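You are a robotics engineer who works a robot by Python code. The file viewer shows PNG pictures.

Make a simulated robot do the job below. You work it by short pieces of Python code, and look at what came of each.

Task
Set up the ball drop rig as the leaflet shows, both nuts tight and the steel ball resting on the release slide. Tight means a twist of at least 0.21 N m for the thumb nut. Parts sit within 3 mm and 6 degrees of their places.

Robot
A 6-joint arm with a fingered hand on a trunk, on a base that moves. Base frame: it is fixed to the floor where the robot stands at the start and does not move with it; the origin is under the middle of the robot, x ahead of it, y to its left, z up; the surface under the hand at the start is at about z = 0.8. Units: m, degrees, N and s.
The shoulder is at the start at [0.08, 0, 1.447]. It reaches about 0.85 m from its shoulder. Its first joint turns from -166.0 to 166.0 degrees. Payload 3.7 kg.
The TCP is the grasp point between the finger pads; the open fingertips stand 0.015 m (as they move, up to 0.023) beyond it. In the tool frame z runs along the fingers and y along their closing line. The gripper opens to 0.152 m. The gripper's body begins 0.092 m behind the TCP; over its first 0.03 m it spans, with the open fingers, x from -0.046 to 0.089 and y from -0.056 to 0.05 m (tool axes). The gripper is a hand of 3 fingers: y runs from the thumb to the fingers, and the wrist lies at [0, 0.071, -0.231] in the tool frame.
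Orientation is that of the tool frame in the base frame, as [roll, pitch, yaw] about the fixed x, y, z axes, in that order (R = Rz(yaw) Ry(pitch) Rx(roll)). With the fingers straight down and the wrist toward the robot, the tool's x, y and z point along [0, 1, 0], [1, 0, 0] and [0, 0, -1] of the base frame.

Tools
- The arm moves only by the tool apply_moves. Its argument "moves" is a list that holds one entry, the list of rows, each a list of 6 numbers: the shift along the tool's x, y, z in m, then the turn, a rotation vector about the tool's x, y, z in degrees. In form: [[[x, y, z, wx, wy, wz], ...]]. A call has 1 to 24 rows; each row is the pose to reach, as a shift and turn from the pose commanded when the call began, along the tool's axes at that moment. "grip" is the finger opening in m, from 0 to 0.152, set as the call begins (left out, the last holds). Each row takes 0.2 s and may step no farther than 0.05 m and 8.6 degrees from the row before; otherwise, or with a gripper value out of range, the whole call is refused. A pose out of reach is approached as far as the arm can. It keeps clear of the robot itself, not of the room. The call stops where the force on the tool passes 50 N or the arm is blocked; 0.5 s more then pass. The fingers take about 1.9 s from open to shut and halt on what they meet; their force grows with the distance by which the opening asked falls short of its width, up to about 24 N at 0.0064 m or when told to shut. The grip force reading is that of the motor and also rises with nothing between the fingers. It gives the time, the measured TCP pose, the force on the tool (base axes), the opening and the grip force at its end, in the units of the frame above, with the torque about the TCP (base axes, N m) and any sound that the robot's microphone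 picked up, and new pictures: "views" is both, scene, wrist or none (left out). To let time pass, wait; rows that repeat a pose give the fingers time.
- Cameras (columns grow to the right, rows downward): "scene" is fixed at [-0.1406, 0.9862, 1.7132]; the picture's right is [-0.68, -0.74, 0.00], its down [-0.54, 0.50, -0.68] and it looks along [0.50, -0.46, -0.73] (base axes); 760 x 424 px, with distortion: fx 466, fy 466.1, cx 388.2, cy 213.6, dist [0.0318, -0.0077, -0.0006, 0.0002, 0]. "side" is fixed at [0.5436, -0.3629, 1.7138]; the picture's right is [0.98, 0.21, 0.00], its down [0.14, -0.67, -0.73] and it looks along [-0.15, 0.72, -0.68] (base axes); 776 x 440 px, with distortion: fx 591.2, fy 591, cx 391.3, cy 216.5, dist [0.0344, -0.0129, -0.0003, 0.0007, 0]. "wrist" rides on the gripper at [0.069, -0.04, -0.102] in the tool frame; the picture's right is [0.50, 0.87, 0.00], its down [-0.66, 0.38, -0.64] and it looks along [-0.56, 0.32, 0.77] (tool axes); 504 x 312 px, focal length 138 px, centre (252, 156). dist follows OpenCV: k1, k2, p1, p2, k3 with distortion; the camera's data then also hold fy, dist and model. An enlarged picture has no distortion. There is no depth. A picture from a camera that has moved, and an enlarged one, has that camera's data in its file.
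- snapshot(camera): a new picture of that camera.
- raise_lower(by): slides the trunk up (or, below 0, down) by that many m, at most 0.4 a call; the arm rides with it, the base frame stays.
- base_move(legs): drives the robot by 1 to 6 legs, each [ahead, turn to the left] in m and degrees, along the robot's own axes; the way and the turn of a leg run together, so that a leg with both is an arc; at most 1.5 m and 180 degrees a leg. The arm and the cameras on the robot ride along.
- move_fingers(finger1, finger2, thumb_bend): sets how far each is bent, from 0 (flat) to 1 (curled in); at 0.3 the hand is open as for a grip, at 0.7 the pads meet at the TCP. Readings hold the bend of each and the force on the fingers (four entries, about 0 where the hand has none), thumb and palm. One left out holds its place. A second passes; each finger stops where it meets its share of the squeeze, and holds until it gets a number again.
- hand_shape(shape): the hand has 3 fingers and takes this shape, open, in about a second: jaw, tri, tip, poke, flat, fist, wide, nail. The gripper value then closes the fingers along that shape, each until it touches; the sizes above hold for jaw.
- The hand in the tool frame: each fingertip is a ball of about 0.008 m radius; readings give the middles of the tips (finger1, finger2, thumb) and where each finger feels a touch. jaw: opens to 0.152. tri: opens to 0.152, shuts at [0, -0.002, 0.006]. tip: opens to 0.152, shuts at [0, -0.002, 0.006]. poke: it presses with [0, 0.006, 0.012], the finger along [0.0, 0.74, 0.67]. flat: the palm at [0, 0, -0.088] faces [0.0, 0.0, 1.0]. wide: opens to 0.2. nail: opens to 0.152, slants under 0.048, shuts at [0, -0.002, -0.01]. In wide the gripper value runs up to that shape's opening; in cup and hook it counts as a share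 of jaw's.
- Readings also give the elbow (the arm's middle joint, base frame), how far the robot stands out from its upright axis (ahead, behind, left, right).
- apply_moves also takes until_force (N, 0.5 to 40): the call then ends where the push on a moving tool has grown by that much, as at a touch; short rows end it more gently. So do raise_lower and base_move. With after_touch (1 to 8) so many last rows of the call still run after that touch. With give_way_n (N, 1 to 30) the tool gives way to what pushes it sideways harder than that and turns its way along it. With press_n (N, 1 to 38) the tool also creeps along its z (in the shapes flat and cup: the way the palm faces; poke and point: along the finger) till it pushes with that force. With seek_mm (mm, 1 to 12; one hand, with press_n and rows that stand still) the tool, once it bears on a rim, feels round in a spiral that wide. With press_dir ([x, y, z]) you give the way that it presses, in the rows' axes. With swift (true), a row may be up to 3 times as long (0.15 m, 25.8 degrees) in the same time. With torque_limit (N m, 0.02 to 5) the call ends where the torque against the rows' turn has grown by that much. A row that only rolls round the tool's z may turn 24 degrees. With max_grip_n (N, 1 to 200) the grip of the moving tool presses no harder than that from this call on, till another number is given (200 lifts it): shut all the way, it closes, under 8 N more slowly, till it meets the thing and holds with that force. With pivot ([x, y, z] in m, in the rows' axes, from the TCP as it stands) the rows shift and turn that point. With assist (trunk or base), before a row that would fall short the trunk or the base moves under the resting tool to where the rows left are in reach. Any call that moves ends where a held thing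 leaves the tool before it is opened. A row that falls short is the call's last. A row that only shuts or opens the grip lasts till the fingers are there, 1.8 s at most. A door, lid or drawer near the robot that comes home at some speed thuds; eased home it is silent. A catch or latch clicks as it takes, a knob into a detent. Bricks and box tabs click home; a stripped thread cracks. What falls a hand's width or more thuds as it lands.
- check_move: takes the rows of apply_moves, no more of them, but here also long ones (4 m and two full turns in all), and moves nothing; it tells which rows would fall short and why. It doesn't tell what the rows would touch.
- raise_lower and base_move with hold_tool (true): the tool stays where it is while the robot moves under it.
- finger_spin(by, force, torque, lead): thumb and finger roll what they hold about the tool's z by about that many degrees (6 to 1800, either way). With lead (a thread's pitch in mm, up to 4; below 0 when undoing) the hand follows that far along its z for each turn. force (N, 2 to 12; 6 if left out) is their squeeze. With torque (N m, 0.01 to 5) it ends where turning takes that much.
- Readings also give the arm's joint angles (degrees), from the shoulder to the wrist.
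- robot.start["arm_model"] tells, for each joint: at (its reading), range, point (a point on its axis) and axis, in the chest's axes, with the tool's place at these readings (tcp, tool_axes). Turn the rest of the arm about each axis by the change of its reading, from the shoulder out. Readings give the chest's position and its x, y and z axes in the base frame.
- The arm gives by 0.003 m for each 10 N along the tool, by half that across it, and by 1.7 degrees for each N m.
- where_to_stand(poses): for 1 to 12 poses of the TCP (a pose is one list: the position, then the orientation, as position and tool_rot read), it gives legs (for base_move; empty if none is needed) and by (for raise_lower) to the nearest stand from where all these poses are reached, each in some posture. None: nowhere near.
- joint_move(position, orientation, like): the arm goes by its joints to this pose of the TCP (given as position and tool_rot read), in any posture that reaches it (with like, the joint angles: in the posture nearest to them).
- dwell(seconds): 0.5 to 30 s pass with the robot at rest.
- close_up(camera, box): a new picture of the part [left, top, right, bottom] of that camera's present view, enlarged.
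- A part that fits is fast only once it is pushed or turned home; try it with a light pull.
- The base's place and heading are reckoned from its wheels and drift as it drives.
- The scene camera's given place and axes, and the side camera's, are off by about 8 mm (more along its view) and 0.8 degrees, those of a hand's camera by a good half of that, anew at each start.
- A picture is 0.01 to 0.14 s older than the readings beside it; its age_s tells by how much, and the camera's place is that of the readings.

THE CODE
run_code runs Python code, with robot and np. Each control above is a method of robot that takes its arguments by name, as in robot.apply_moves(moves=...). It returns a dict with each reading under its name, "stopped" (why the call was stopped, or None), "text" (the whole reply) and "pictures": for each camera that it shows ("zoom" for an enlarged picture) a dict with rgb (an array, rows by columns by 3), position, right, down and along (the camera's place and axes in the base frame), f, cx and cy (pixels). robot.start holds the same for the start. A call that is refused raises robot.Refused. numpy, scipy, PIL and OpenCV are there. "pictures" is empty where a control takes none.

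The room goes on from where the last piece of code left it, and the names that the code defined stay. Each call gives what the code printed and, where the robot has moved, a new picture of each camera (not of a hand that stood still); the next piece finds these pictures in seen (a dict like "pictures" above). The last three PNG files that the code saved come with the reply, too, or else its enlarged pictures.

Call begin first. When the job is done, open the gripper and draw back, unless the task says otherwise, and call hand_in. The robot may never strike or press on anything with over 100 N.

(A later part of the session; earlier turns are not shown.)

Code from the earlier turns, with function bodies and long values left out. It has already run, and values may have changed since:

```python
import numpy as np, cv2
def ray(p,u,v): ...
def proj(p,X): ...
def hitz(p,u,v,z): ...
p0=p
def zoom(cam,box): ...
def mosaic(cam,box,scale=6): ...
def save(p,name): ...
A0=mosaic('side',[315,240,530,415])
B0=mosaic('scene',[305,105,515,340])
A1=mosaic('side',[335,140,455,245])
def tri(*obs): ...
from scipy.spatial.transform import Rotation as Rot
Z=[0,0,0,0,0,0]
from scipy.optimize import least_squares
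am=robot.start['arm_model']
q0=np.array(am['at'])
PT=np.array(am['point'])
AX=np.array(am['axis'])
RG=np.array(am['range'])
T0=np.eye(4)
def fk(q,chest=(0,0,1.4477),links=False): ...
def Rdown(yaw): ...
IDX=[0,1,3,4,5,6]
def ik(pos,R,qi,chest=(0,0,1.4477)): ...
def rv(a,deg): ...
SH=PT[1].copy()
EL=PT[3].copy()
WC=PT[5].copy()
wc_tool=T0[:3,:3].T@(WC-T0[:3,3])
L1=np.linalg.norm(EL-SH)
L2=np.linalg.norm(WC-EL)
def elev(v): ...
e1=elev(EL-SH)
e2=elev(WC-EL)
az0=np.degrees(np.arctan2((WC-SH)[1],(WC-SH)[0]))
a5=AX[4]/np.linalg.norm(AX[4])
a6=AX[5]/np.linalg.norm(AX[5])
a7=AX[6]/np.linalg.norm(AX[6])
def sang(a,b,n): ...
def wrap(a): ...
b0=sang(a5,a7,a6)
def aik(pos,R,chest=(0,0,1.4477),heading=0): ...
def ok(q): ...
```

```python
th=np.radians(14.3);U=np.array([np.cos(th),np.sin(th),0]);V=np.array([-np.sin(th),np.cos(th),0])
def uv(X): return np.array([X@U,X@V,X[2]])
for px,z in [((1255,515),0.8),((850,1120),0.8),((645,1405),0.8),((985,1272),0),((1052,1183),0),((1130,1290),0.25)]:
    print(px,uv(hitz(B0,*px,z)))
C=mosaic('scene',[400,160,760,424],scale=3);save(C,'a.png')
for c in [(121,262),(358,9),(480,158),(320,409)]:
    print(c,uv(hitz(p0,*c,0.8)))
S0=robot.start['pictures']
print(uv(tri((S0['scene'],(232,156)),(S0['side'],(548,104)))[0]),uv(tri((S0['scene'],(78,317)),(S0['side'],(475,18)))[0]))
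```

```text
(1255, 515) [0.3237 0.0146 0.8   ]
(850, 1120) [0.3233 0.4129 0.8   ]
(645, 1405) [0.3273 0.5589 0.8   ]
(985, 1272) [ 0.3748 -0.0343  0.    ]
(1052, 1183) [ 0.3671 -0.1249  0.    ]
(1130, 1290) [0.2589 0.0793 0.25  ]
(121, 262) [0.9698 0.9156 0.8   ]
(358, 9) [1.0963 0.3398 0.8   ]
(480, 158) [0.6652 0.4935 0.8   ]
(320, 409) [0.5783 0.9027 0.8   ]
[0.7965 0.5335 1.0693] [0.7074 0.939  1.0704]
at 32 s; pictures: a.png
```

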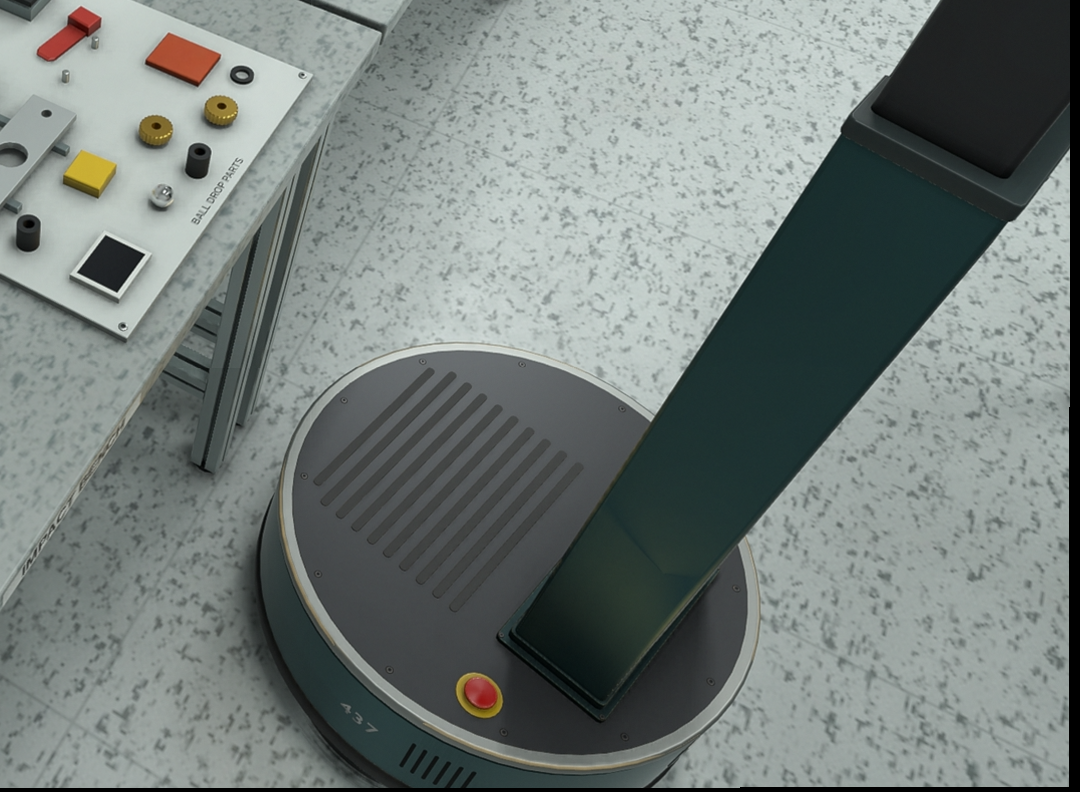

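```python
class St: pass
S=St();S.cmd=None;S.last=None;S.heading=0.0
def Rof(r): return Rot.from_euler('xyz',r['tool_rot'],degrees=True).as_matrix()
def upd(r,cmd=None):
    S.last=r
    S.cmd=cmd if (cmd is not None and not r['stopped']) else (np.array(r['position']),Rof(r))
    return r
def brief(r,extra=''):
    print('t',r['time'],'pos',r['position'],'rot',r['tool_rot'],'F',r.get('mean force',r['wrist_force']),'T',r['wrist_torque'],'op',r['opening'],'gf',r['grasp_force'],'stop',r['stopped'],extra)
def rows_to(pos,R,step=0.03,astep=7.0,n=None,frm=None):
    p0_,R0_=S.cmd
    pa,Ra=frm if frm is not None else S.cmd
    dr=Rot.from_matrix(Ra.T@R).as_rotvec()
    if n is None: n=int(max(1,np.ceil(np.linalg.norm(pos-pa)/step),np.ceil(np.degrees(np.linalg.norm(dr))/astep)))
    poses=[(pa+(pos-pa)*k/n,Ra@Rot.from_rotvec(dr*k/n).as_matrix()) for k in range(1,n+1)]
    return poses
def rel(poses):
    p0_,R0_=S.cmd
    return [[float(x) for x in np.r_[R0_.T@(p-p0_),np.degrees(Rot.from_matrix(R0_.T@R).as_rotvec())]] for p,R in poses]
def feas(poses,chest=None):
    ch=np.array(S.last['chest position']) if chest is None else chest
    ax=S.last['chest axes'][0];hd=np.degrees(np.arctan2(ax[1],ax[0]))
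    bad=[]
    for i,(p,R) in enumerate(poses):
        s=aik(p,R,ch,hd)
        if not s or not ok(s[0]): bad.append(i)
    return bad
def run(poses,check=True,**kw):
    if check:
        b=feas(poses)
        if b: raise RuntimeError('infeasible rows %s of %d'%(b,len(poses)))
    for i in range(0,len(poses),24):
        c=poses[i:i+24]
        r=robot.apply_moves(moves=[rel(c)],**kw);upd(r,c[-1])
        if r['stopped']: break
    return r
def goto(pos=None,R=None,step=0.03,astep=7.0,check=True,**kw):
    pos=S.cmd[0] if pos is None else np.array(pos,float)
    R=S.cmd[1] if R is None else R
    return run(rows_to(pos,R,step,astep),check=check,**kw)
upd(robot.hand_shape(shape='jaw'))
r=robot.apply_moves(moves=[[Z]],grip=0.04);upd(r)
r=goto(R=Rdown(210),check=False);brief(r)
r=goto((0.50,-0.17,1.06),Rdown(210));brief(r);print(r['text'])
```

```text
t 39.5 pos [0.5113, -0.1545, 0.9227] rot [179.9, 0.2, -150.3] F [-0.3, 0.0, 0.3] T [0.0, -0.04, -0.02] op 0.0389 gf 0.1 stop None 
t 41.0 pos [0.4987, -0.1707, 1.0588] rot [179.9, 0.2, -150.3] F [0.1, 0.0, 0.2] T [-0.05, 0.0, 0.04] op 0.0389 gf 0.1 stop None 
time: 41.0
position: [0.4987, -0.1707, 1.0588]
tool_rot: [179.9, 0.2, -150.3]
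wrist_force: [0.1, 0.0, 0.2]
wrist_torque: [-0.05, 0.0, 0.04]
opening: 0.0389
grasp_force: 0.1
shape: jaw
bend: [0.6, 0.6, 0.6]
finger forces: [0.0, 0.1, 0.0, 0.1, 0.0, 0.1]
fingertips: [[0.0241, 0.0139, 0.0059], [-0.024, 0.0136, 0.0054], [0.0003, -0.0279, 0.0064]]
joint angles: [15.8, 24.6, 0.0, 104.7, -26.9, -97.5, -146.8]
elbow: [0.249, -0.0465, 1.1535]
joints allow a turn about the tool's z of: [40.0, -30.0]
trunk travel left (down, up): [-0.808, 0.032]
robot x, y, heading: [-0.0033, -0.0014, -0.1]
stands out: [0.549, 0.268, 0.304, 0.304]
chest position: [-0.0003, -0.0001, 1.4477]
chest axes: [[1.0, 0.0, 0.0], [0.0, 1.0, 0.0002], [0.0, -0.0002, 1.0]]
at 41 s; pictures: scene, wrist, side
```

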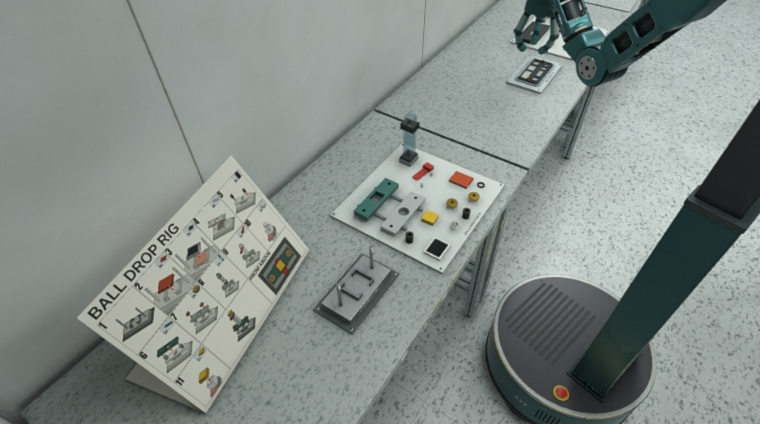

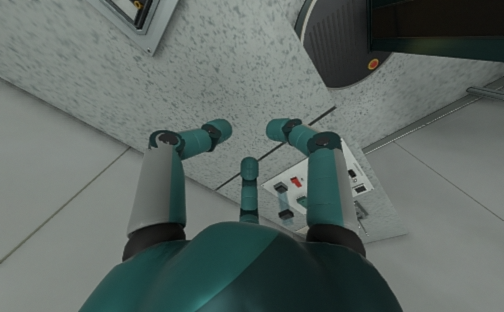

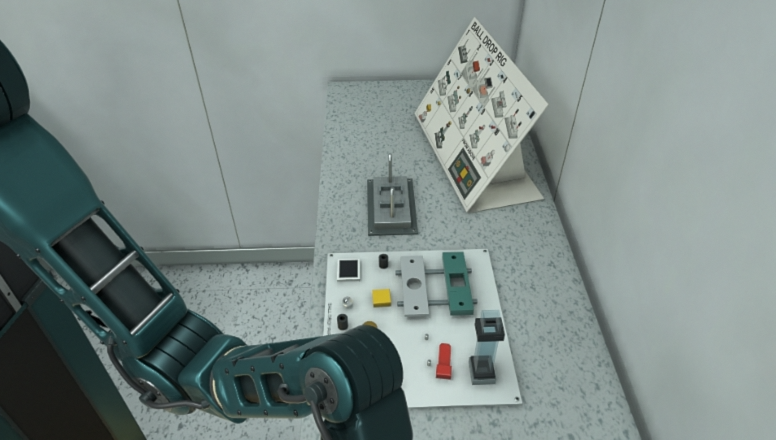

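```python
r=robot.base_move(legs=[[0,-50],[-0.2,0],[0,64.3],[0.115,0]]);upd(r);print(r['text'])
```

```text
time: 48.9
position: [0.5132, 0.1205, 1.0594]
tool_rot: [-180.0, -0.1, -137.5]
wrist_force: [0.7, -0.8, -0.5]
wrist_torque: [0.02, 0.03, 0.05]
opening: 0.0389
grasp_force: 0.1
shape: jaw
bend: [0.6, 0.6, 0.6]
finger forces: [0.0, 0.0, 0.0, 0.1, 0.0, 0.1]
fingertips: [[0.0241, 0.0139, 0.0059], [-0.024, 0.0136, 0.0054], [0.0003, -0.0279, 0.0064]]
joint angles: [15.8, 24.7, 0.0, 104.6, -27.0, -97.5, -146.8]
elbow: [0.2396, 0.1852, 1.1522]
trunk travel left (down, up): [-0.808, 0.032]
robot x, y, heading: [-0.0136, 0.1758, 12.9]
stands out: [0.552, 0.268, 0.304, 0.304]
chest position: [-0.0103, 0.1762, 1.4468]
chest axes: [[0.9755, 0.2199, -0.0024], [-0.2199, 0.9755, 0.0], [0.0023, 0.0005, 1.0]]
at 49 s; pictures: scene, wrist, side
```

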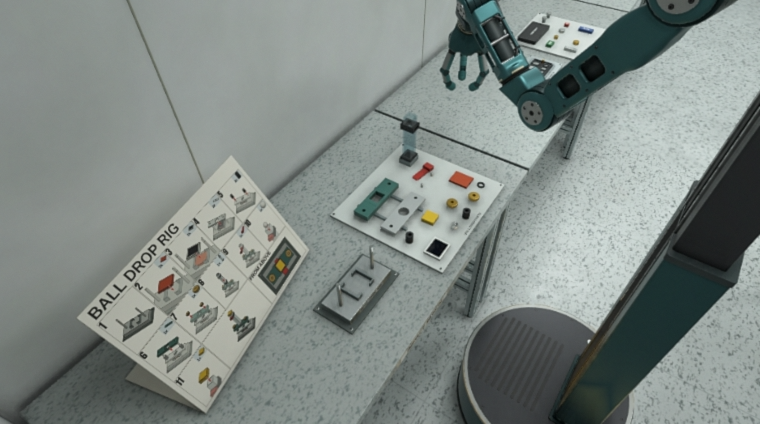

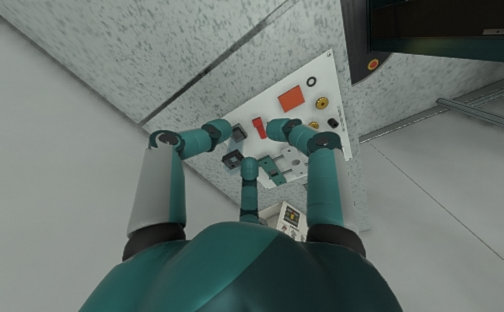

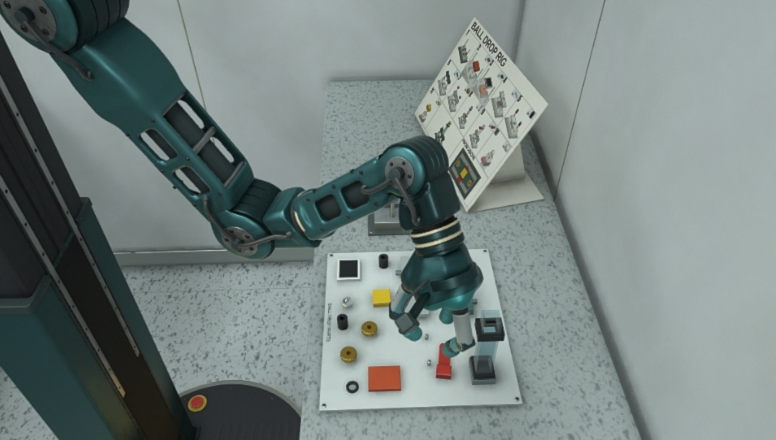

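```python
def W(u,v,z): return u*U+v*V+np.array([0,0,z])
def Rphi(phi): return Rdown(phi+14.3+90)
def phi_of(R): y=R[:,1];return np.degrees(np.arctan2(y@V,y@U))%360
def go(u,v,z,phi=None,**kw): return goto(W(u,v,z),None if phi is None else Rphi(phi),**kw)
def where(r=None):
    r=r or S.last
    print('t',r['time'],'uvz',uv(np.array(r['position'])),'phi %.2f'%phi_of(Rof(r)),'tilt',np.round(np.degrees(uv(Rof(r)[:,2])[:2]),2),'F',uv(np.array(r.get('mean force',r['wrist_force']))).round(1),'T',r['wrist_torque'],'op',r['opening'],'gf',r['grasp_force'],'stop',r['stopped'])
def tipsW(r): return np.array(r['position'])+np.array(r['fingertips'])@Rof(r).T
def camuv(cam,X):
    b=robot.start['pictures'][cam];return proj(b,X)
def look(cam,X,w=100,h=70,scale=6):
    c=camuv(cam,X);return mosaic(cam,[c[0]-w/2,c[1]-h/2,c[0]+w/2,c[1]+h/2],scale)
where()
r=go(0.50,0.22,1.06,140);r=go(0.48,0.22,0.92,140,grip=0.08);where()
a=look('scene',r['position'],110,60);b=look('side',r['position'],115,62)
save(a,'a.png');save(b,'b.png')
c=mosaic('wrist',[130,60,370,240],scale=5);save(c,'c.png')
print(proj(a,tipsW(r)),proj(b,tipsW(r)),proj(c,tipsW(r)))
```

```text
t 48.9 uvz [ 0.5271 -0.01    1.0594] phi 118.20 tilt [-0.09 -0.05] F [ 0.5 -0.9 -0.5] T [0.02, 0.03, 0.05] op 0.0389 gf 0.1 stop None
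t 52.3 uvz [0.4801 0.2208 0.9211] phi 140.00 tilt [-0.09  0.21] F [-1.4  0.2 -0.4] T [0.0, -0.04, 0.0] op 0.0797 gf 0.1 stop None
[[443.7641 208.4365]
 [252.394  249.1911]
 [290.2708 116.6132]] [[196.2187 247.6064]
 [365.4824  81.5696]
 [473.8519 274.2766]] [[834.2179 322.1306]
 [601.0789 598.7468]
 [362.8992 326.8559]]
at 52 s; pictures: scene, wrist, side, a.png, b.png, c.png
```

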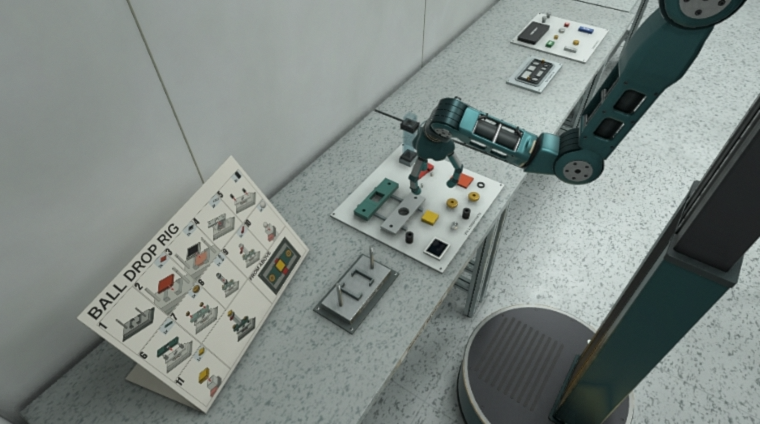

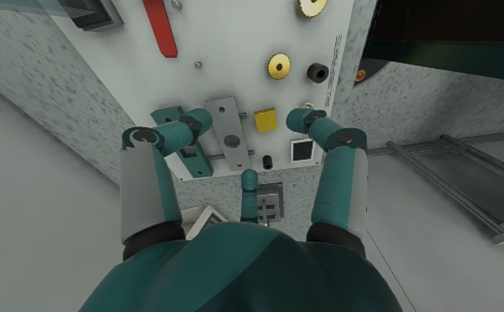

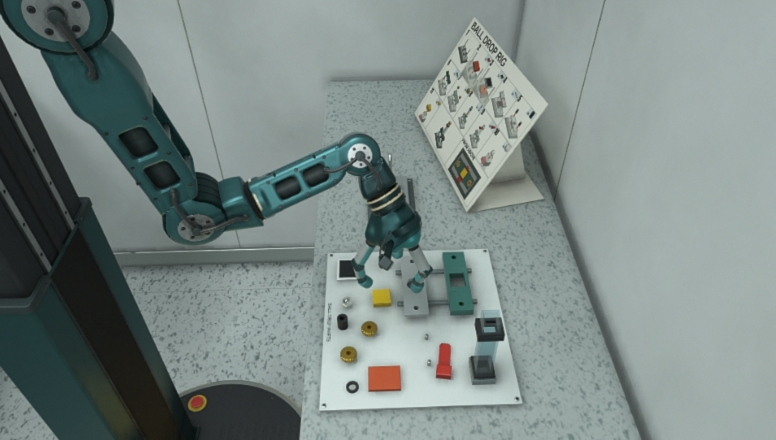

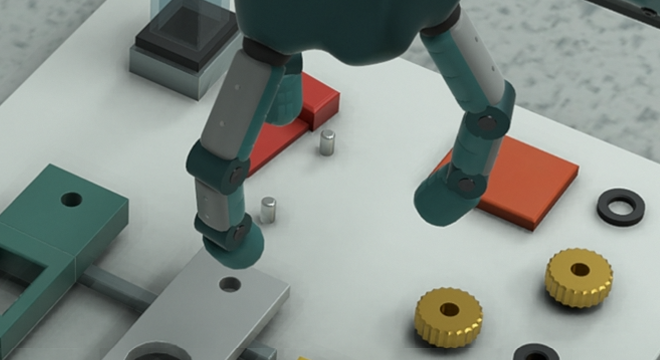

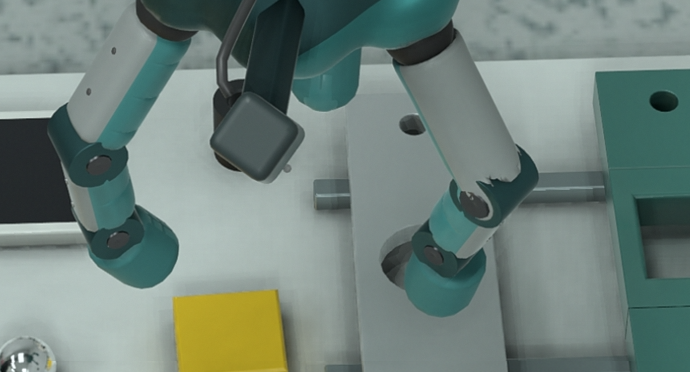

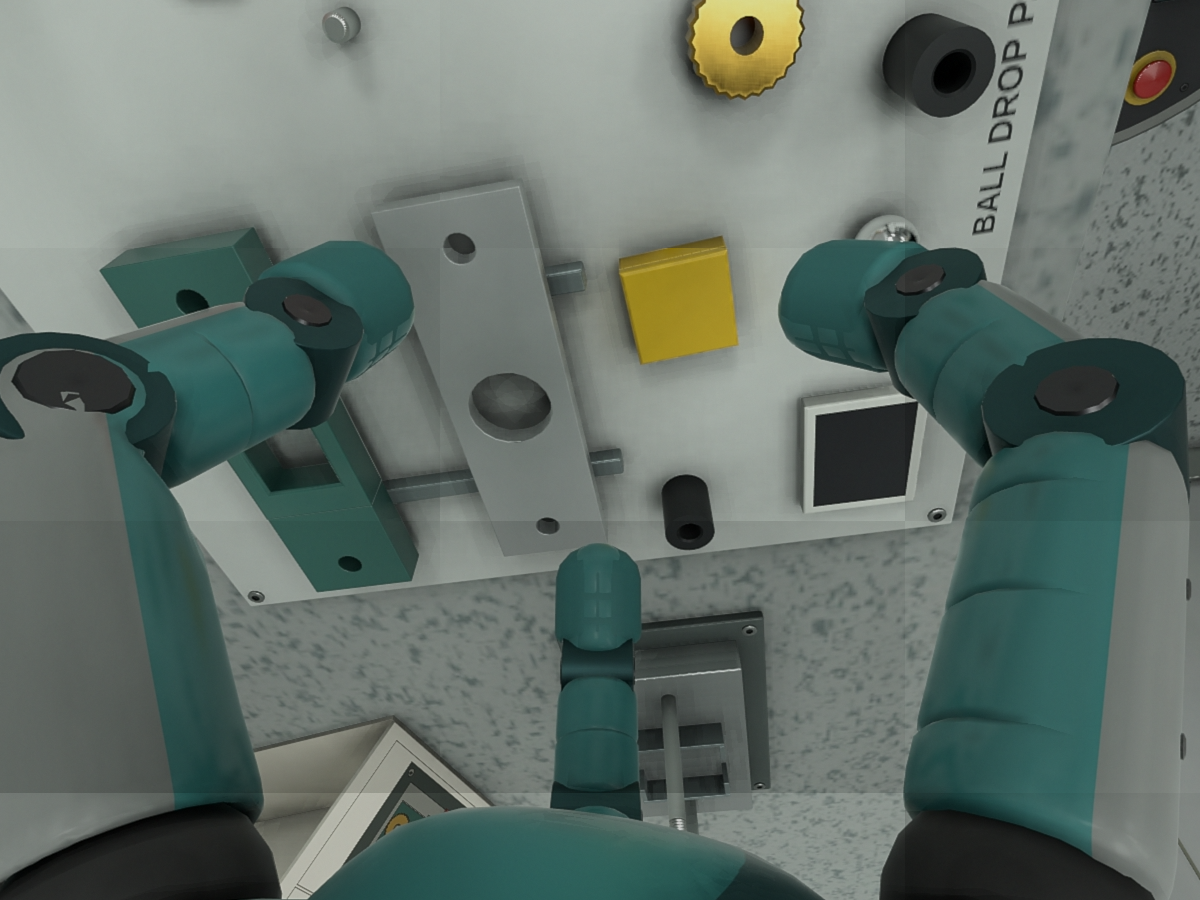

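```python
views=[]
def wview(box=(0,0,504,240),scale=3):
    v=mosaic('wrist',list(box),scale);v['cam']='wrist';v['tcp']=np.array(S.last['position']);v['R']=Rof(S.last);v['tips']=np.array(S.last['fingertips']);return v
def settle(t=0.6):
    c=S.cmd;r=robot.dwell(seconds=t);S.last=r;S.cmd=c;return r
plan=[(0.48,0.22,0.92,140),(0.45,0.16,0.90,110),(0.45,0.20,0.90,165),(0.45,0.33,0.90,150),(0.47,0.36,0.95,185),(0.46,0.44,0.95,150),(0.44,0.46,0.95,200),(0.46,0.53,0.96,200),(0.46,0.53,0.96,160)]
for u,v,z,ph in plan:
    print(feas([(W(u,v,z),Rphi(ph))]),end=' ')
print()
for u,v,z,ph in plan:
    try:
        if z>S.cmd[0][2]+0.005: goto(np.r_[S.cmd[0][:2],z])
        go(u,v,z,ph,grip=0.13)
    except RuntimeError as e:
        print('skip',e);continue
    settle();where();views.append(wview())
save(np.vstack([views[i]['rgb'] for i in (1,3)]),'a.png');save(np.vstack([views[i]['rgb'] for i in (-3,-1)]),'b.png')
```

```text
[] [] [] [] [] [] [] [] [] 
t 54.1 uvz [0.4793 0.2195 0.9221] phi 140.00 tilt [0.05 0.22] F [-0.1  0.1  0.1] T [0.02, 0.02, 0.02] op 0.1305 gf 0.1 stop None
t 56.2 uvz [0.4476 0.159  0.9009] phi 109.90 tilt [-0.16  0.15] F [-0.1  0.3 -0.4] T [0.0, -0.03, -0.02] op 0.1305 gf 0.1 stop None
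t 58.8 uvz [0.447  0.1985 0.9001] phi 165.00 tilt [0.22 0.04] F [0.1 0.2 0. ] T [0.01, 0.04, -0.04] op 0.1305 gf 0.1 stop None
t 60.9 uvz [0.4481 0.3307 0.8997] phi 149.90 tilt [0.1  0.17] F [ 0.2 -0.1  0.2] T [0.01, 0.02, 0.01] op 0.1306 gf 0.2 stop None
t 63.8 uvz [0.467  0.3605 0.951 ] phi 185.00 tilt [0.1  0.01] F [ 0.2 -0.1 -0.1] T [0.02, 0.02, 0.02] op 0.1306 gf 0.1 stop None
t 65.9 uvz [0.458  0.441  0.9506] phi 150.30 tilt [ 0.22 -0.01] F [-0.2  0.2  0.1] T [0.03, 0.02, 0.01] op 0.1306 gf 0.1 stop None
t 68.6 uvz [0.4366 0.46   0.9511] phi 199.90 tilt [-0.07  0.19] F [-0.  -0.1  0. ] T [0.03, 0.02, 0.0] op 0.1306 gf 0.0 stop None
t 70.9 uvz [0.4581 0.531  0.9617] phi 199.90 tilt [0.03 0.22] F [ 0.2  0.1 -0.2] T [-0.02, -0.02, -0.03] op 0.1306 gf 0.1 stop None
t 73.0 uvz [0.458  0.5312 0.961 ] phi 159.80 tilt [-0.12  0.26] F [ 0.1 -0.1  0.1] T [0.0, 0.01, 0.02] op 0.1306 gf 0.0 stop None
at 73 s; pictures: scene, wrist, side, a.png, b.png
```

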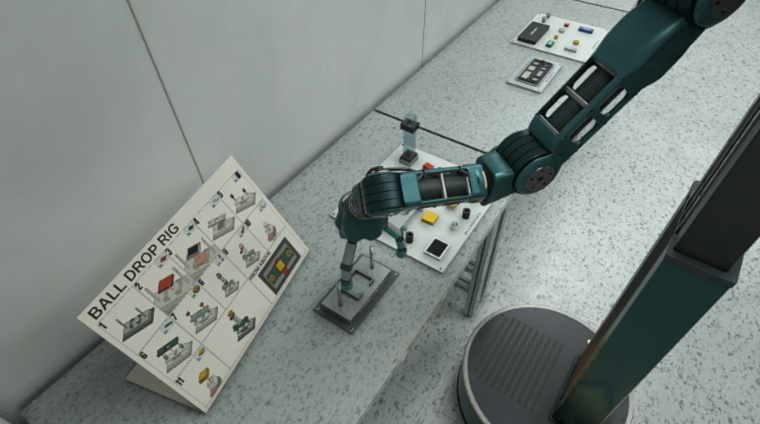

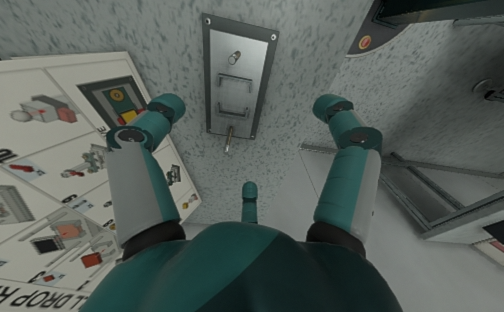

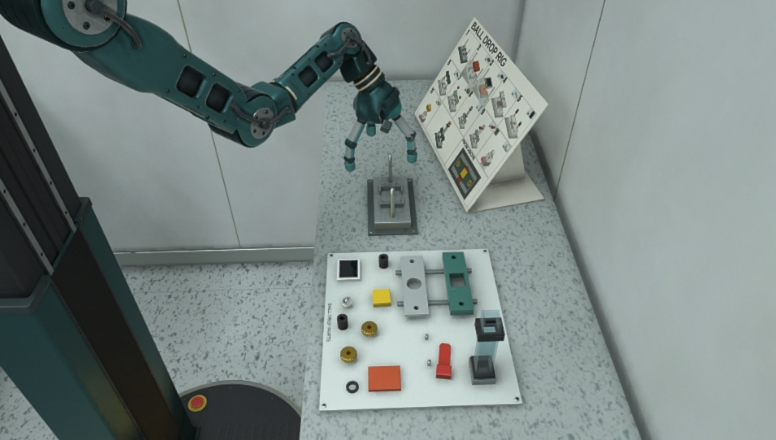

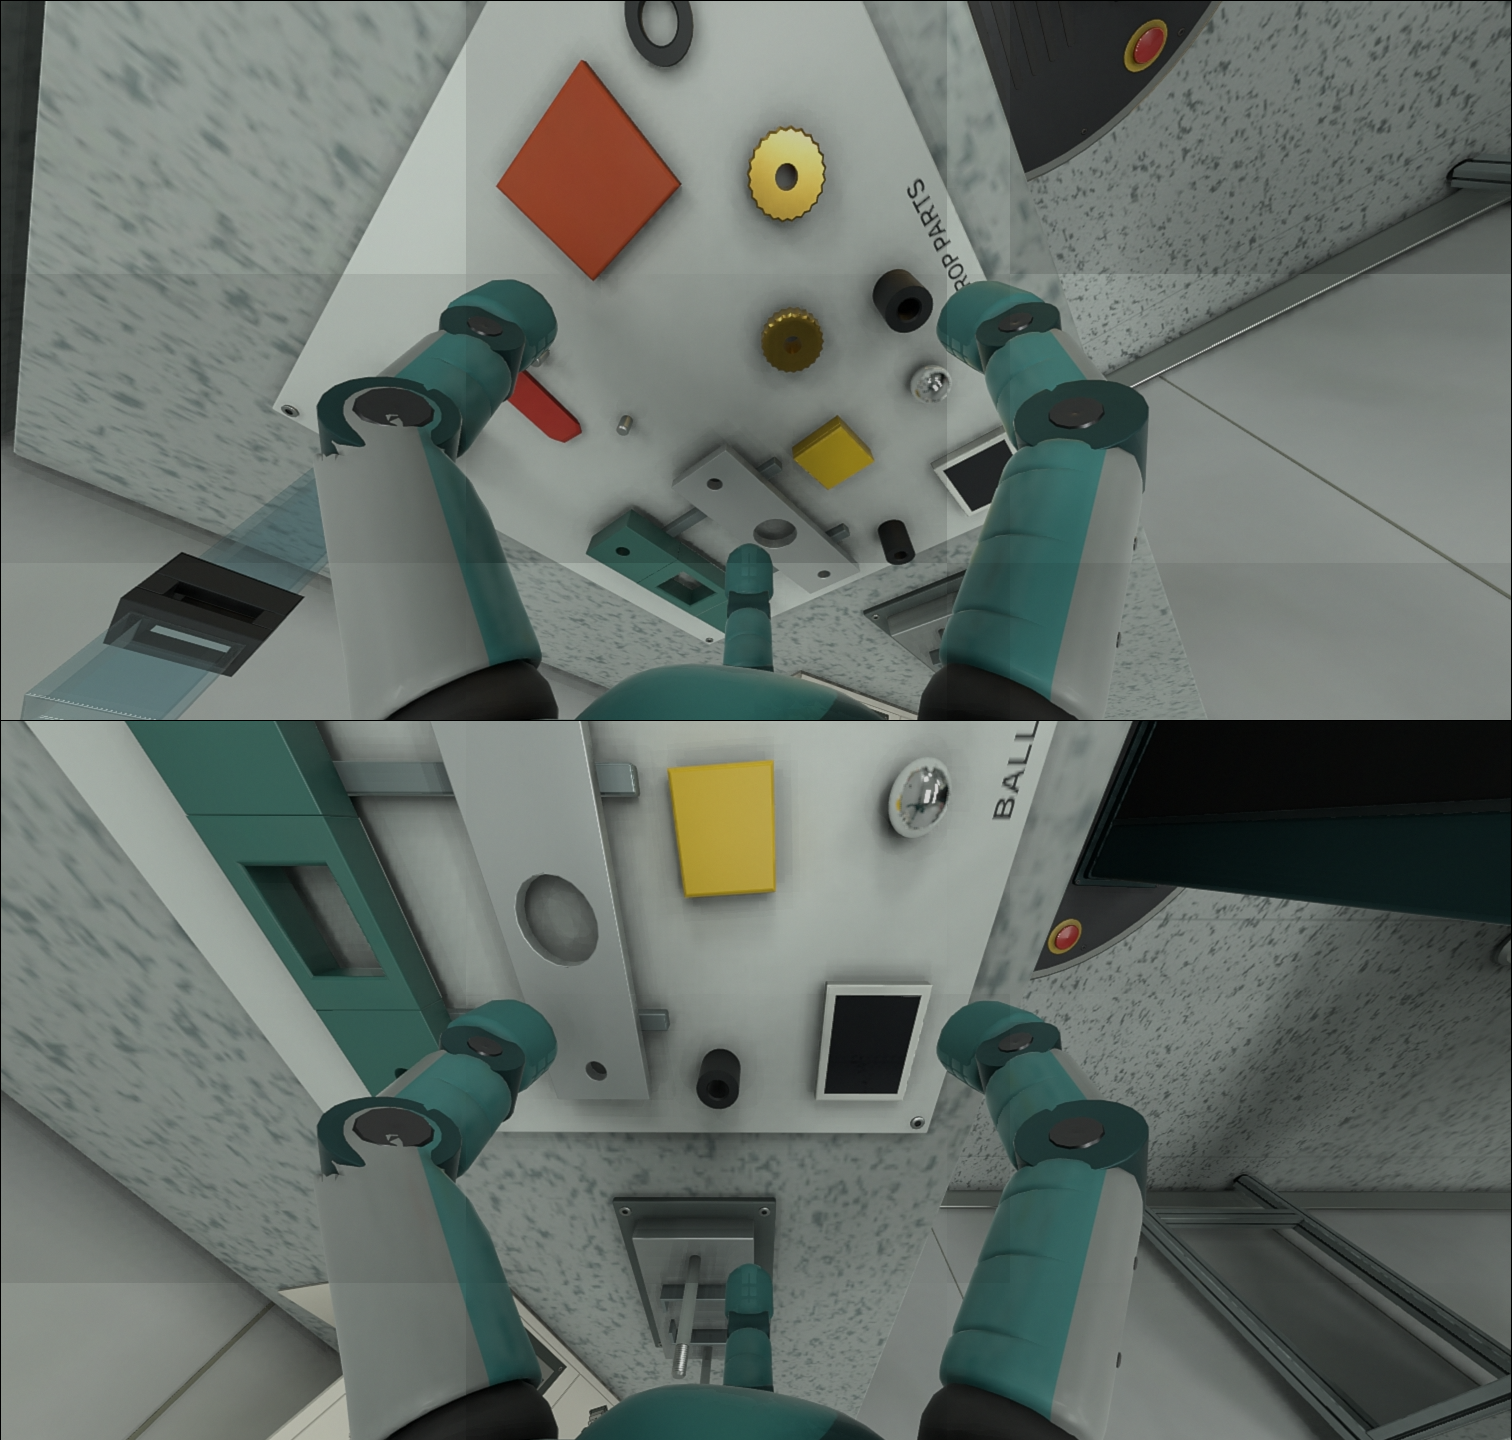

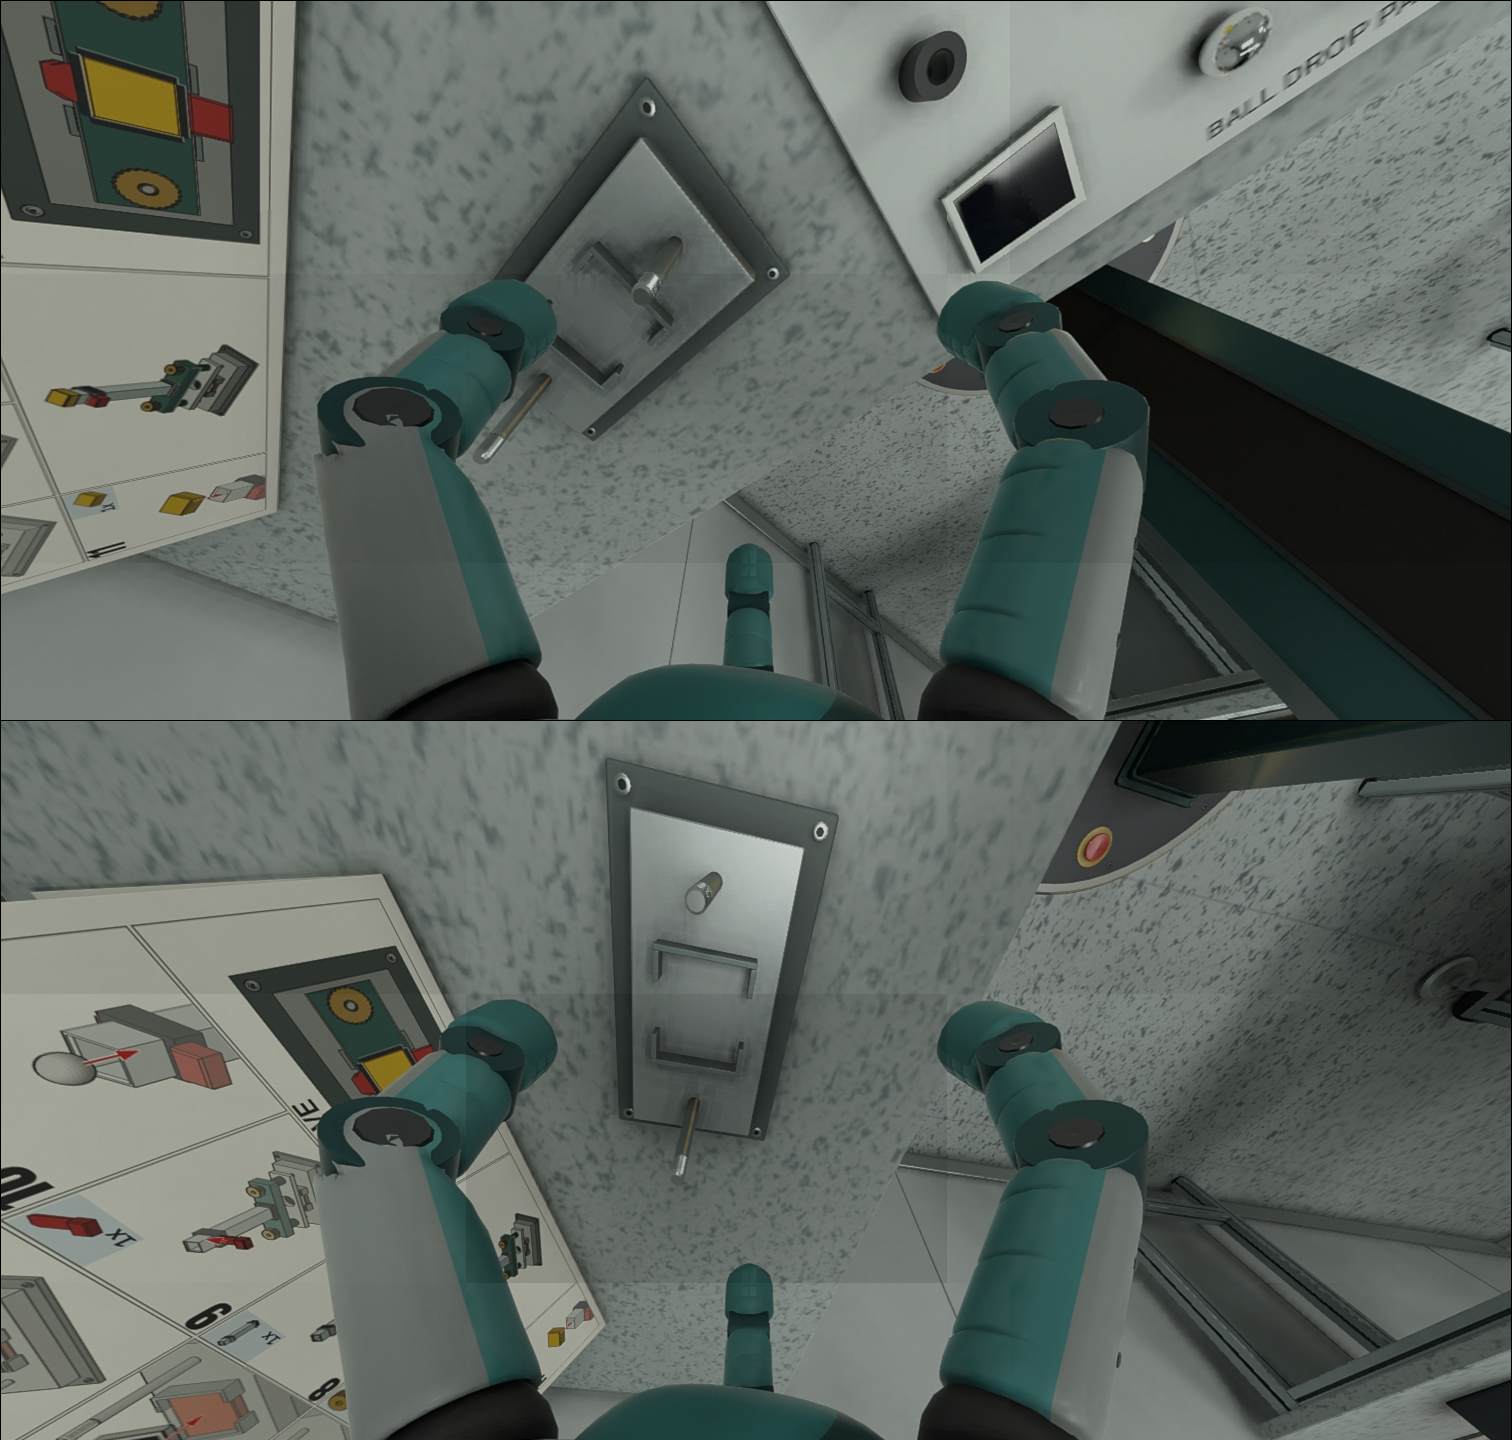

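```python
A2=mosaic('side',[310,80,640,438],scale=5);B2=mosaic('scene',[200,200,480,422],scale=5)
for p in (A0,A1,A2): p['cam']='side'
for p in (B0,B2): p['cam']='scene'
wn=views[0]
CAMP=wn['R'].T@(wn['position']-wn['tcp']);CAMR=wn['R'].T@np.array([wn['right'],wn['down'],wn['along']]).T
print(CAMP,CAMR)
for w in views: print(w['R'].T@(w['position']-w['tcp']),Rot.from_matrix(CAMR.T@w['R'].T@np.array([w['right'],w['down'],w['along']]).T).as_rotvec(degrees=True))
CAL={'wrist':np.zeros(6),'side':np.zeros(6),'scene':np.zeros(6)}
def fix(p,cal=None,dpose=None):
    c=(cal or CAL)[p['cam']]
    M=np.array([p['right'],p['down'],p['along']]).T
    pos=p['position']+M@c[:3];M=M@Rot.from_rotvec(c[3:]).as_matrix()
    if dpose is not None:
        dR=Rot.from_rotvec(dpose[3:]).as_matrix();pos=p['tcp']+dR@(pos-p['tcp'])+dpose[:3];M=dR@M
    q=dict(p);q.update(position=pos,right=M[:,0],down=M[:,1],along=M[:,2]);return q
def ortho(p,u0,u1,v0,v1,z,res):
    # picture: columns go to -v (right as seen by the robot), rows go to -u
    us=u1-np.arange(int(round((u1-u0)/res)))*res;vs=v1-np.arange(int(round((v1-v0)/res)))*res
    X=us[:,None,None]*U+vs[None,:,None]*V+np.array([0,0,z])
    q=proj(p,X).astype(np.float32);front=((X-p['position'])@p['along'])>0.01
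    im=cv2.remap(p['rgb'],q[...,0],q[...,1],cv2.INTER_CUBIC);im[~front]=0
    return im
allv=views+[A0,A1,A2,B0,B2]
ZT=0.802;box=(0.325,0.80,-0.06,0.80);res=0.0005
def hp(im):
    g=cv2.cvtColor(im,cv2.COLOR_RGB2GRAY).astype(np.float32)+1
    g=cv2.GaussianBlur(g,(0,0),1.2)/cv2.GaussianBlur(g,(0,0),10)
    return np.clip(128+(g-1)*600,0,255).astype(np.uint8)
O=[ortho(fix(p),*box,ZT,res) for p in allv]
save(np.hstack([O[i][:,:900] for i in (6,11)]),'a.png')
sift=cv2.SIFT_create(6000);KP=[]
for o in O:
    k,d=sift.detectAndCompute(hp(o),None);KP.append((np.array([x.pt for x in k]),d))
bf=cv2.BFMatcher();pairs={}
for i in range(len(O)):
    for j in range(i+1,len(O)):
        if allv[i]['cam']==allv[j]['cam']!='wrist': continue
        m=bf.knnMatch(KP[i][1],KP[j][1],k=2)
        m=[a for a,b in m if a.distance<0.8*b.distance and np.linalg.norm(KP[i][0][a.queryIdx]-KP[j][0][a.trainIdx])<90]
        if len(m)<15: continue
        a=KP[i][0][[x.queryIdx for x in m]];b=KP[j][0][[x.trainIdx for x in m]]
        Hh,inl=cv2.findHomography(a,b,cv2.RANSAC,1.5)
        if Hh is None or inl.sum()<15: continue
        inl=inl.ravel()>0;pairs[i,j]=(a[inl],b[inl]);print((i,j),inl.sum(),np.median(b[inl]-a[inl],0).round(1),end='; ')
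```

```text
[ 0.0687 -0.0386 -0.1026] [[ 0.4981 -0.6633 -0.5586]
 [ 0.8671  0.3834  0.3179]
 [ 0.0032 -0.6427  0.766 ]]
[ 0.0687 -0.0386 -0.1026] [-0. -0. -0.]
[ 0.0697 -0.0391 -0.1036] [-0.1236  0.2043 -0.015 ]
[ 0.0676 -0.0405 -0.1047] [0.0623 0.1458 0.1032]
[ 0.0695 -0.0403 -0.1035] [-0.1054  0.1311  0.1221]
[ 0.0689 -0.0414 -0.1036] [-0.      0.3037  0.1578]
[ 0.0711 -0.0399 -0.1047] [-0.1347  0.1496 -0.0257]
[ 0.0703 -0.0405 -0.1036] [0.01   0.0135 0.0118]
[ 0.0692 -0.0392 -0.1051] [-0.0526  0.1151 -0.1372]
[ 0.0679 -0.0407 -0.1041] [ 0.1713  0.241  -0.0484]
(0, 1) 235 [6.9 6.6]; (0, 2) 168 [-2.5 -1.7]; (0, 3) 630 [-9.1  3.3]; (0, 4) 660 [-19.9   1.7]; (0, 5) 693 [-21.9   5.7]; (0, 6) 554 [-29.8   4.3]; (0, 7) 420 [-38.5   7.1]; (0, 8) 503 [-32.    4.3]; (0, 9) 102 [-8.2 31.6]; (0, 10) 368 [-29.6  40.4]; (0, 11) 972 [-22.   24.4]; (0, 12) 649 [-20.1 -16.1]; (0, 13) 661 [-26.1  -0.8]; (1, 2) 285 [-8.6 -8.3]; (1, 3) 437 [-15.4  -3. ]; (1, 4) 149 [-29.4  -6.2]; (1, 5) 320 [-29.2  -4.2]; (1, 6) 224 [-37.2  -4.2]; (1, 7) 164 [-46.2   0.3]; (1, 8) 190 [-38.6  -4.7]; (1, 9) 148 [-19.9   5.5]; (1, 10) 129 [-33.4  18.8]; (1, 11) 613 [-24.2   5.7]; (1, 12) 538 [-17.6 -31.1]; (1, 13) 219 [-35.8 -22. ]; (2, 3) 445 [-6.3  6.4]; (2, 4) 175 [-16.2   3. ]; (2, 5) 326 [-17.3   1.3]; (2, 6) 125 [-24.7   5.6]; (2, 7) 73 [-31.5   6.8]; (2, 8) 90 [-27.6   5.1]; (2, 9) 186 [-12.8  13.6]; (2, 10) 92 [-22.4  30.9]; (2, 11) 453 [-16.8  13.3]; (2, 12) 337 [-11.6 -24.7]; (2, 13) 177 [-16.5 -10.9]; (3, 4) 619 [-11.5  -1.3]; (3, 5) 974 [-13.4   2.1]; (3, 6) 745 [-20.2   1.1]; (3, 7) 554 [-28.7   3.9]; (3, 8) 608 [-23.    1.2]; (3, 9) 147 [-8.2  7.4]; (3, 10) 506 [-21.3  32. ]; (3, 11) 987 [-15.1  24.4]; (3, 12) 638 [-13.2 -14.7]; (3, 13) 786 [-20.3  -3.6]; (4, 5) 894 [-2.   3.9]; (4, 6) 720 [-8.6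  2.4]; (4, 7) 633 [-17.1   5.5]; (4, 8) 654 [-10.7   2.6]; (4, 9) 43 [ 1.5 32.3]; (4, 10) 419 [-12.7  39.6]; (4, 11) 802 [-6.8 35.9]; (4, 12) 470 [-2.8 -2.9]; (4, 13) 796 [-8.6 -1.7]; (5, 6) 975 [-6.4 -1.8]; (5, 7) 787 [-14.4   0.9]; (5, 8) 963 [-8.  -1.5]; (5, 9) 81 [ 0.3 13.6]; (5, 10) 684 [-10.3  33. ]; (5, 11) 1108 [-5.6 27.9]; (5, 12) 576 [-1.3 -8.2]; (5, 13) 1146 [-9.1 -7.1]; (6, 7) 882 [-8.4  3. ]; (6, 8) 830 [-1.9  0.4]; (6, 9) 40 [ 4.4 26.2]; (6, 10) 613 [-3.8 36.5]; (6, 11) 773 [-1.5 36.8]; (6, 12) 422 [ 3.1 -4.7]; (6, 13) 922 [-4.1 -3.7]; (7, 8) 768 [ 6.8 -2.6]; (7, 9) 18 [15.9 30.2]; (7, 10) 594 [ 3.2 34. ]; (7, 11) 710 [ 4.3 34.3]; (7, 12) 308 [ 8.8 -6.8]; (7, 13) 920 [ 1.4 -7.1]; (8, 10) 701 [-5.1 35.5]; (8, 11) 902 [-0.6 35.7]; (8, 12) 337 [ 5.5 -4.9]; (8, 13) 1057 [-6.  -5.6]; (9, 12) 213 [  5.  -38.4]; (9, 13) 78 [ 27.8 -44.2]; (10, 12) 269 [ -0.6 -40.5]; (10, 13) 802 [ -1.4 -42.2]; (11, 12) 1187 [  3.2 -38.9]; (11, 13) 1231 [ -0.8 -41.5];
at 73 s; pictures: a.png
```

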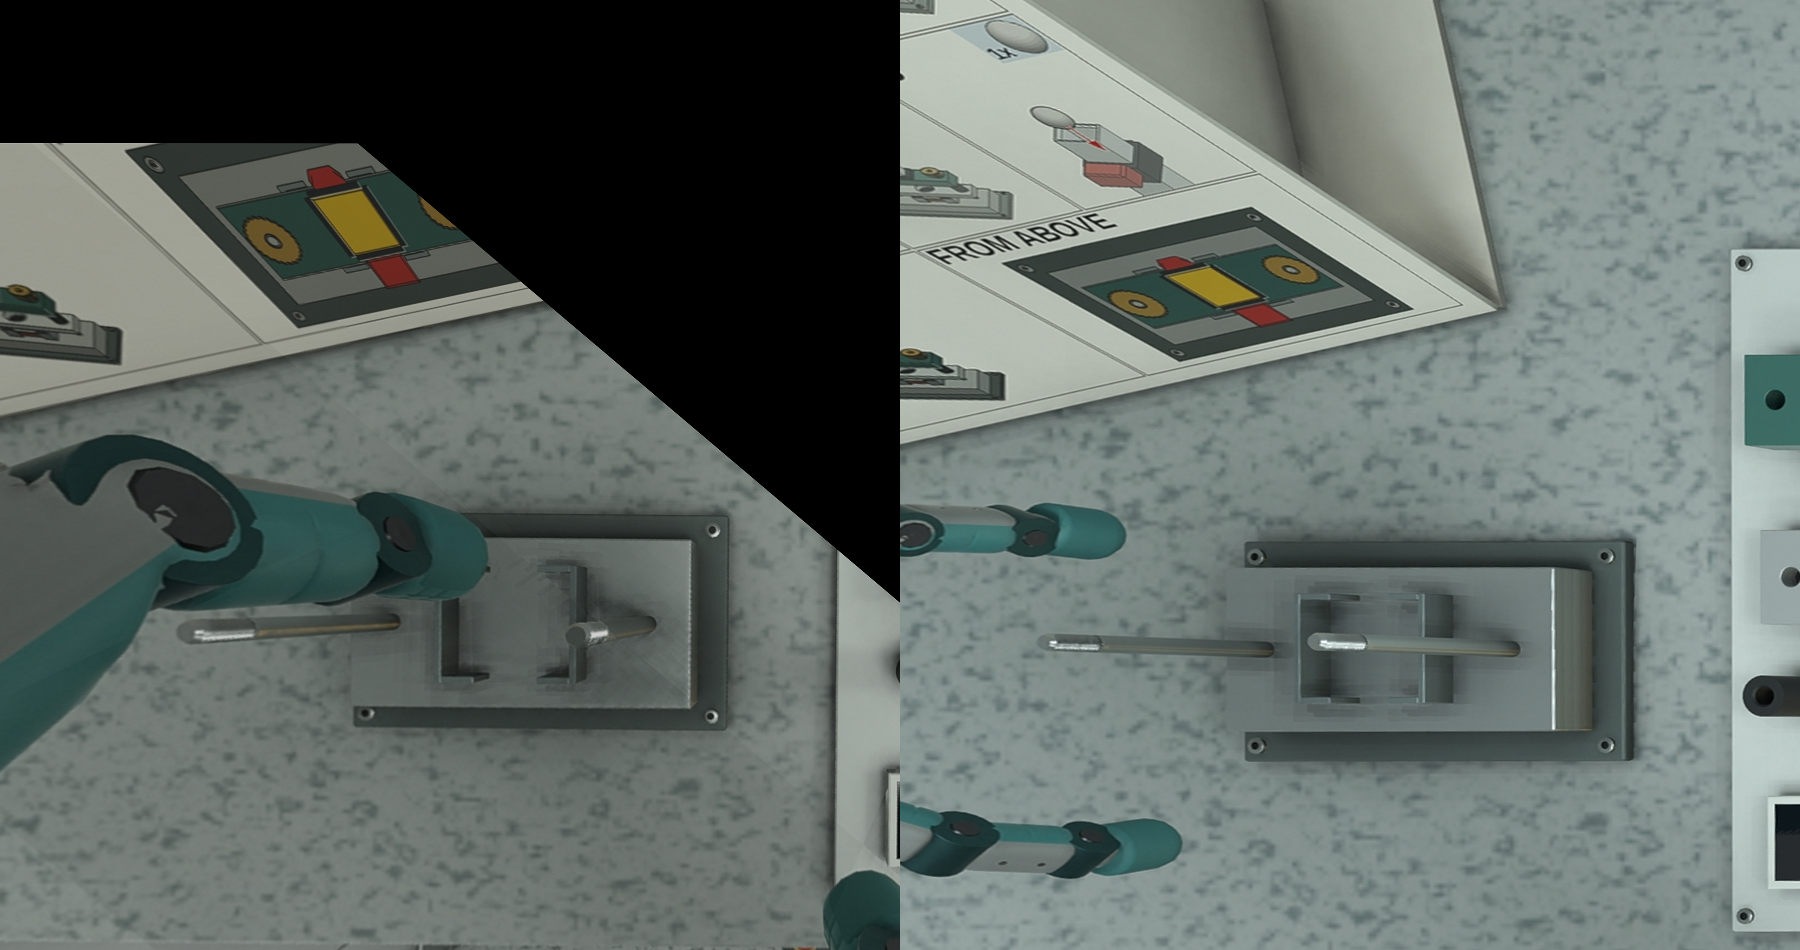

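```python
rng_=np.random.default_rng(0)
def o2pix(p,pts):
    X=(box[1]-pts[:,1:2]*res)*U+(box[3]-pts[:,0:1]*res)*V+np.array([0,0,ZT]);return proj(p,X)
obs=[]
for (i,j),(a,b) in pairs.items():
    k=rng_.permutation(len(a))[:80]
    obs.append((i,j,o2pix(fix(allv[i]),a[k]),o2pix(fix(allv[j]),b[k])))
def hitzN(p,px,z):
    d=p['along']+p['right']*((px[:,0:1]-p['cx'])/p['f'])+p['down']*((px[:,1:2]-p['cy'])/p['f'])
    return p['position']+d*((z-p['position'][2])/d[:,2:3])
nW=len(views)
def resid(x,free,sp=0.0007,sr=0.15):
    cal={'wrist':x[0:6],'side':x[6:12],'scene':x[12:18]};zt=x[18]
    dp=x[19:].reshape(-1,6) if free else None
    P=[fix(p,cal,dp[i] if (free and i<nW) else None) for i,p in enumerate(allv)]
    out=[((hitzN(P[i],a,zt)-hitzN(P[j],b,zt))[:,:2]/0.0003).ravel() for i,j,a,b in obs]
    pr=[x[0:3]/0.003,x[3:6]/np.radians(0.4),x[6:9]/0.008,x[9:12]/np.radians(0.8),x[12:15]/0.008,x[15:18]/np.radians(0.8)]
    if free: pr+=[(dp[:,:3]/sp).ravel(),(dp[:,3:]/np.radians(sr)).ravel()]
    return np.concatenate(out+pr)
x0=np.zeros(19);x0[18]=0.802
s1=least_squares(resid,x0,args=(False,),x_scale=0.001)
def show(s):
    x=s.x;print('rms mm',np.sqrt(np.mean(s.fun**2))*0.3,'zt',x[18])
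    for k,n in enumerate(['wrist','side','scene']): print(n,x[6*k:6*k+3]*1000,np.degrees(x[6*k+3:6*k+6]))
    for d in x[19:].reshape(-1,6): print('  ',(uv(d[:3])*1000).round(2),np.degrees(uv(d[3:])).round(2))
show(s1)
s2=least_squares(resid,np.r_[s1.x,np.zeros(6*nW)],args=(True,),x_scale=0.001);show(s2)
```

```text
rms mm 1.3256558849268762 zt 0.7901427074237576
wrist [ 2.5903 -2.6095  2.3891] [-0.0964  0.3382 -0.3773]
side [ 4.6723 15.3792  5.9382] [ 0.358   0.2979 -0.2681]
scene [28.756   9.2661  6.1366] [-0.2397 -1.1493  0.4094]
rms mm 0.7499912491459043 zt 0.9390552222398043
wrist [ 66.841   63.7999 -23.6927] [-0.1283  0.0776 -0.2436]
side [-60.6742 -55.8427 336.643 ] [ 0.439   0.4686 -0.0497]
scene [ 86.6135 -41.8343 289.1253] [-0.284  -0.8962  0.6157]
   [-2.8  24.72  4.6 ] [0.13 0.19 0.04]
   [-8.94 17.57 10.77] [ 0.1   0.15 -0.03]
   [ 9.26 59.66 11.55] [-0.1   0.12  0.11]
   [ 9.97 -2.77 12.35] [-0.04  0.06  0.  ]
   [-5.16 24.12 -5.69] [ 0.08 -0.22  0.03]
   [  7.6  -41.11  -6.26] [-0.02  0.09 -0.05]
   [-5.01  3.57 -5.77] [ 0.37 -0.43 -0.03]
   [-10.98 -22.31  -9.76] [-0.02 -0.27 -0.16]
   [  6.05 -63.83  -8.95] [ 0.14 -0.03 -0.08]
at 73 s; pictures: none, as the robot has not moved
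```

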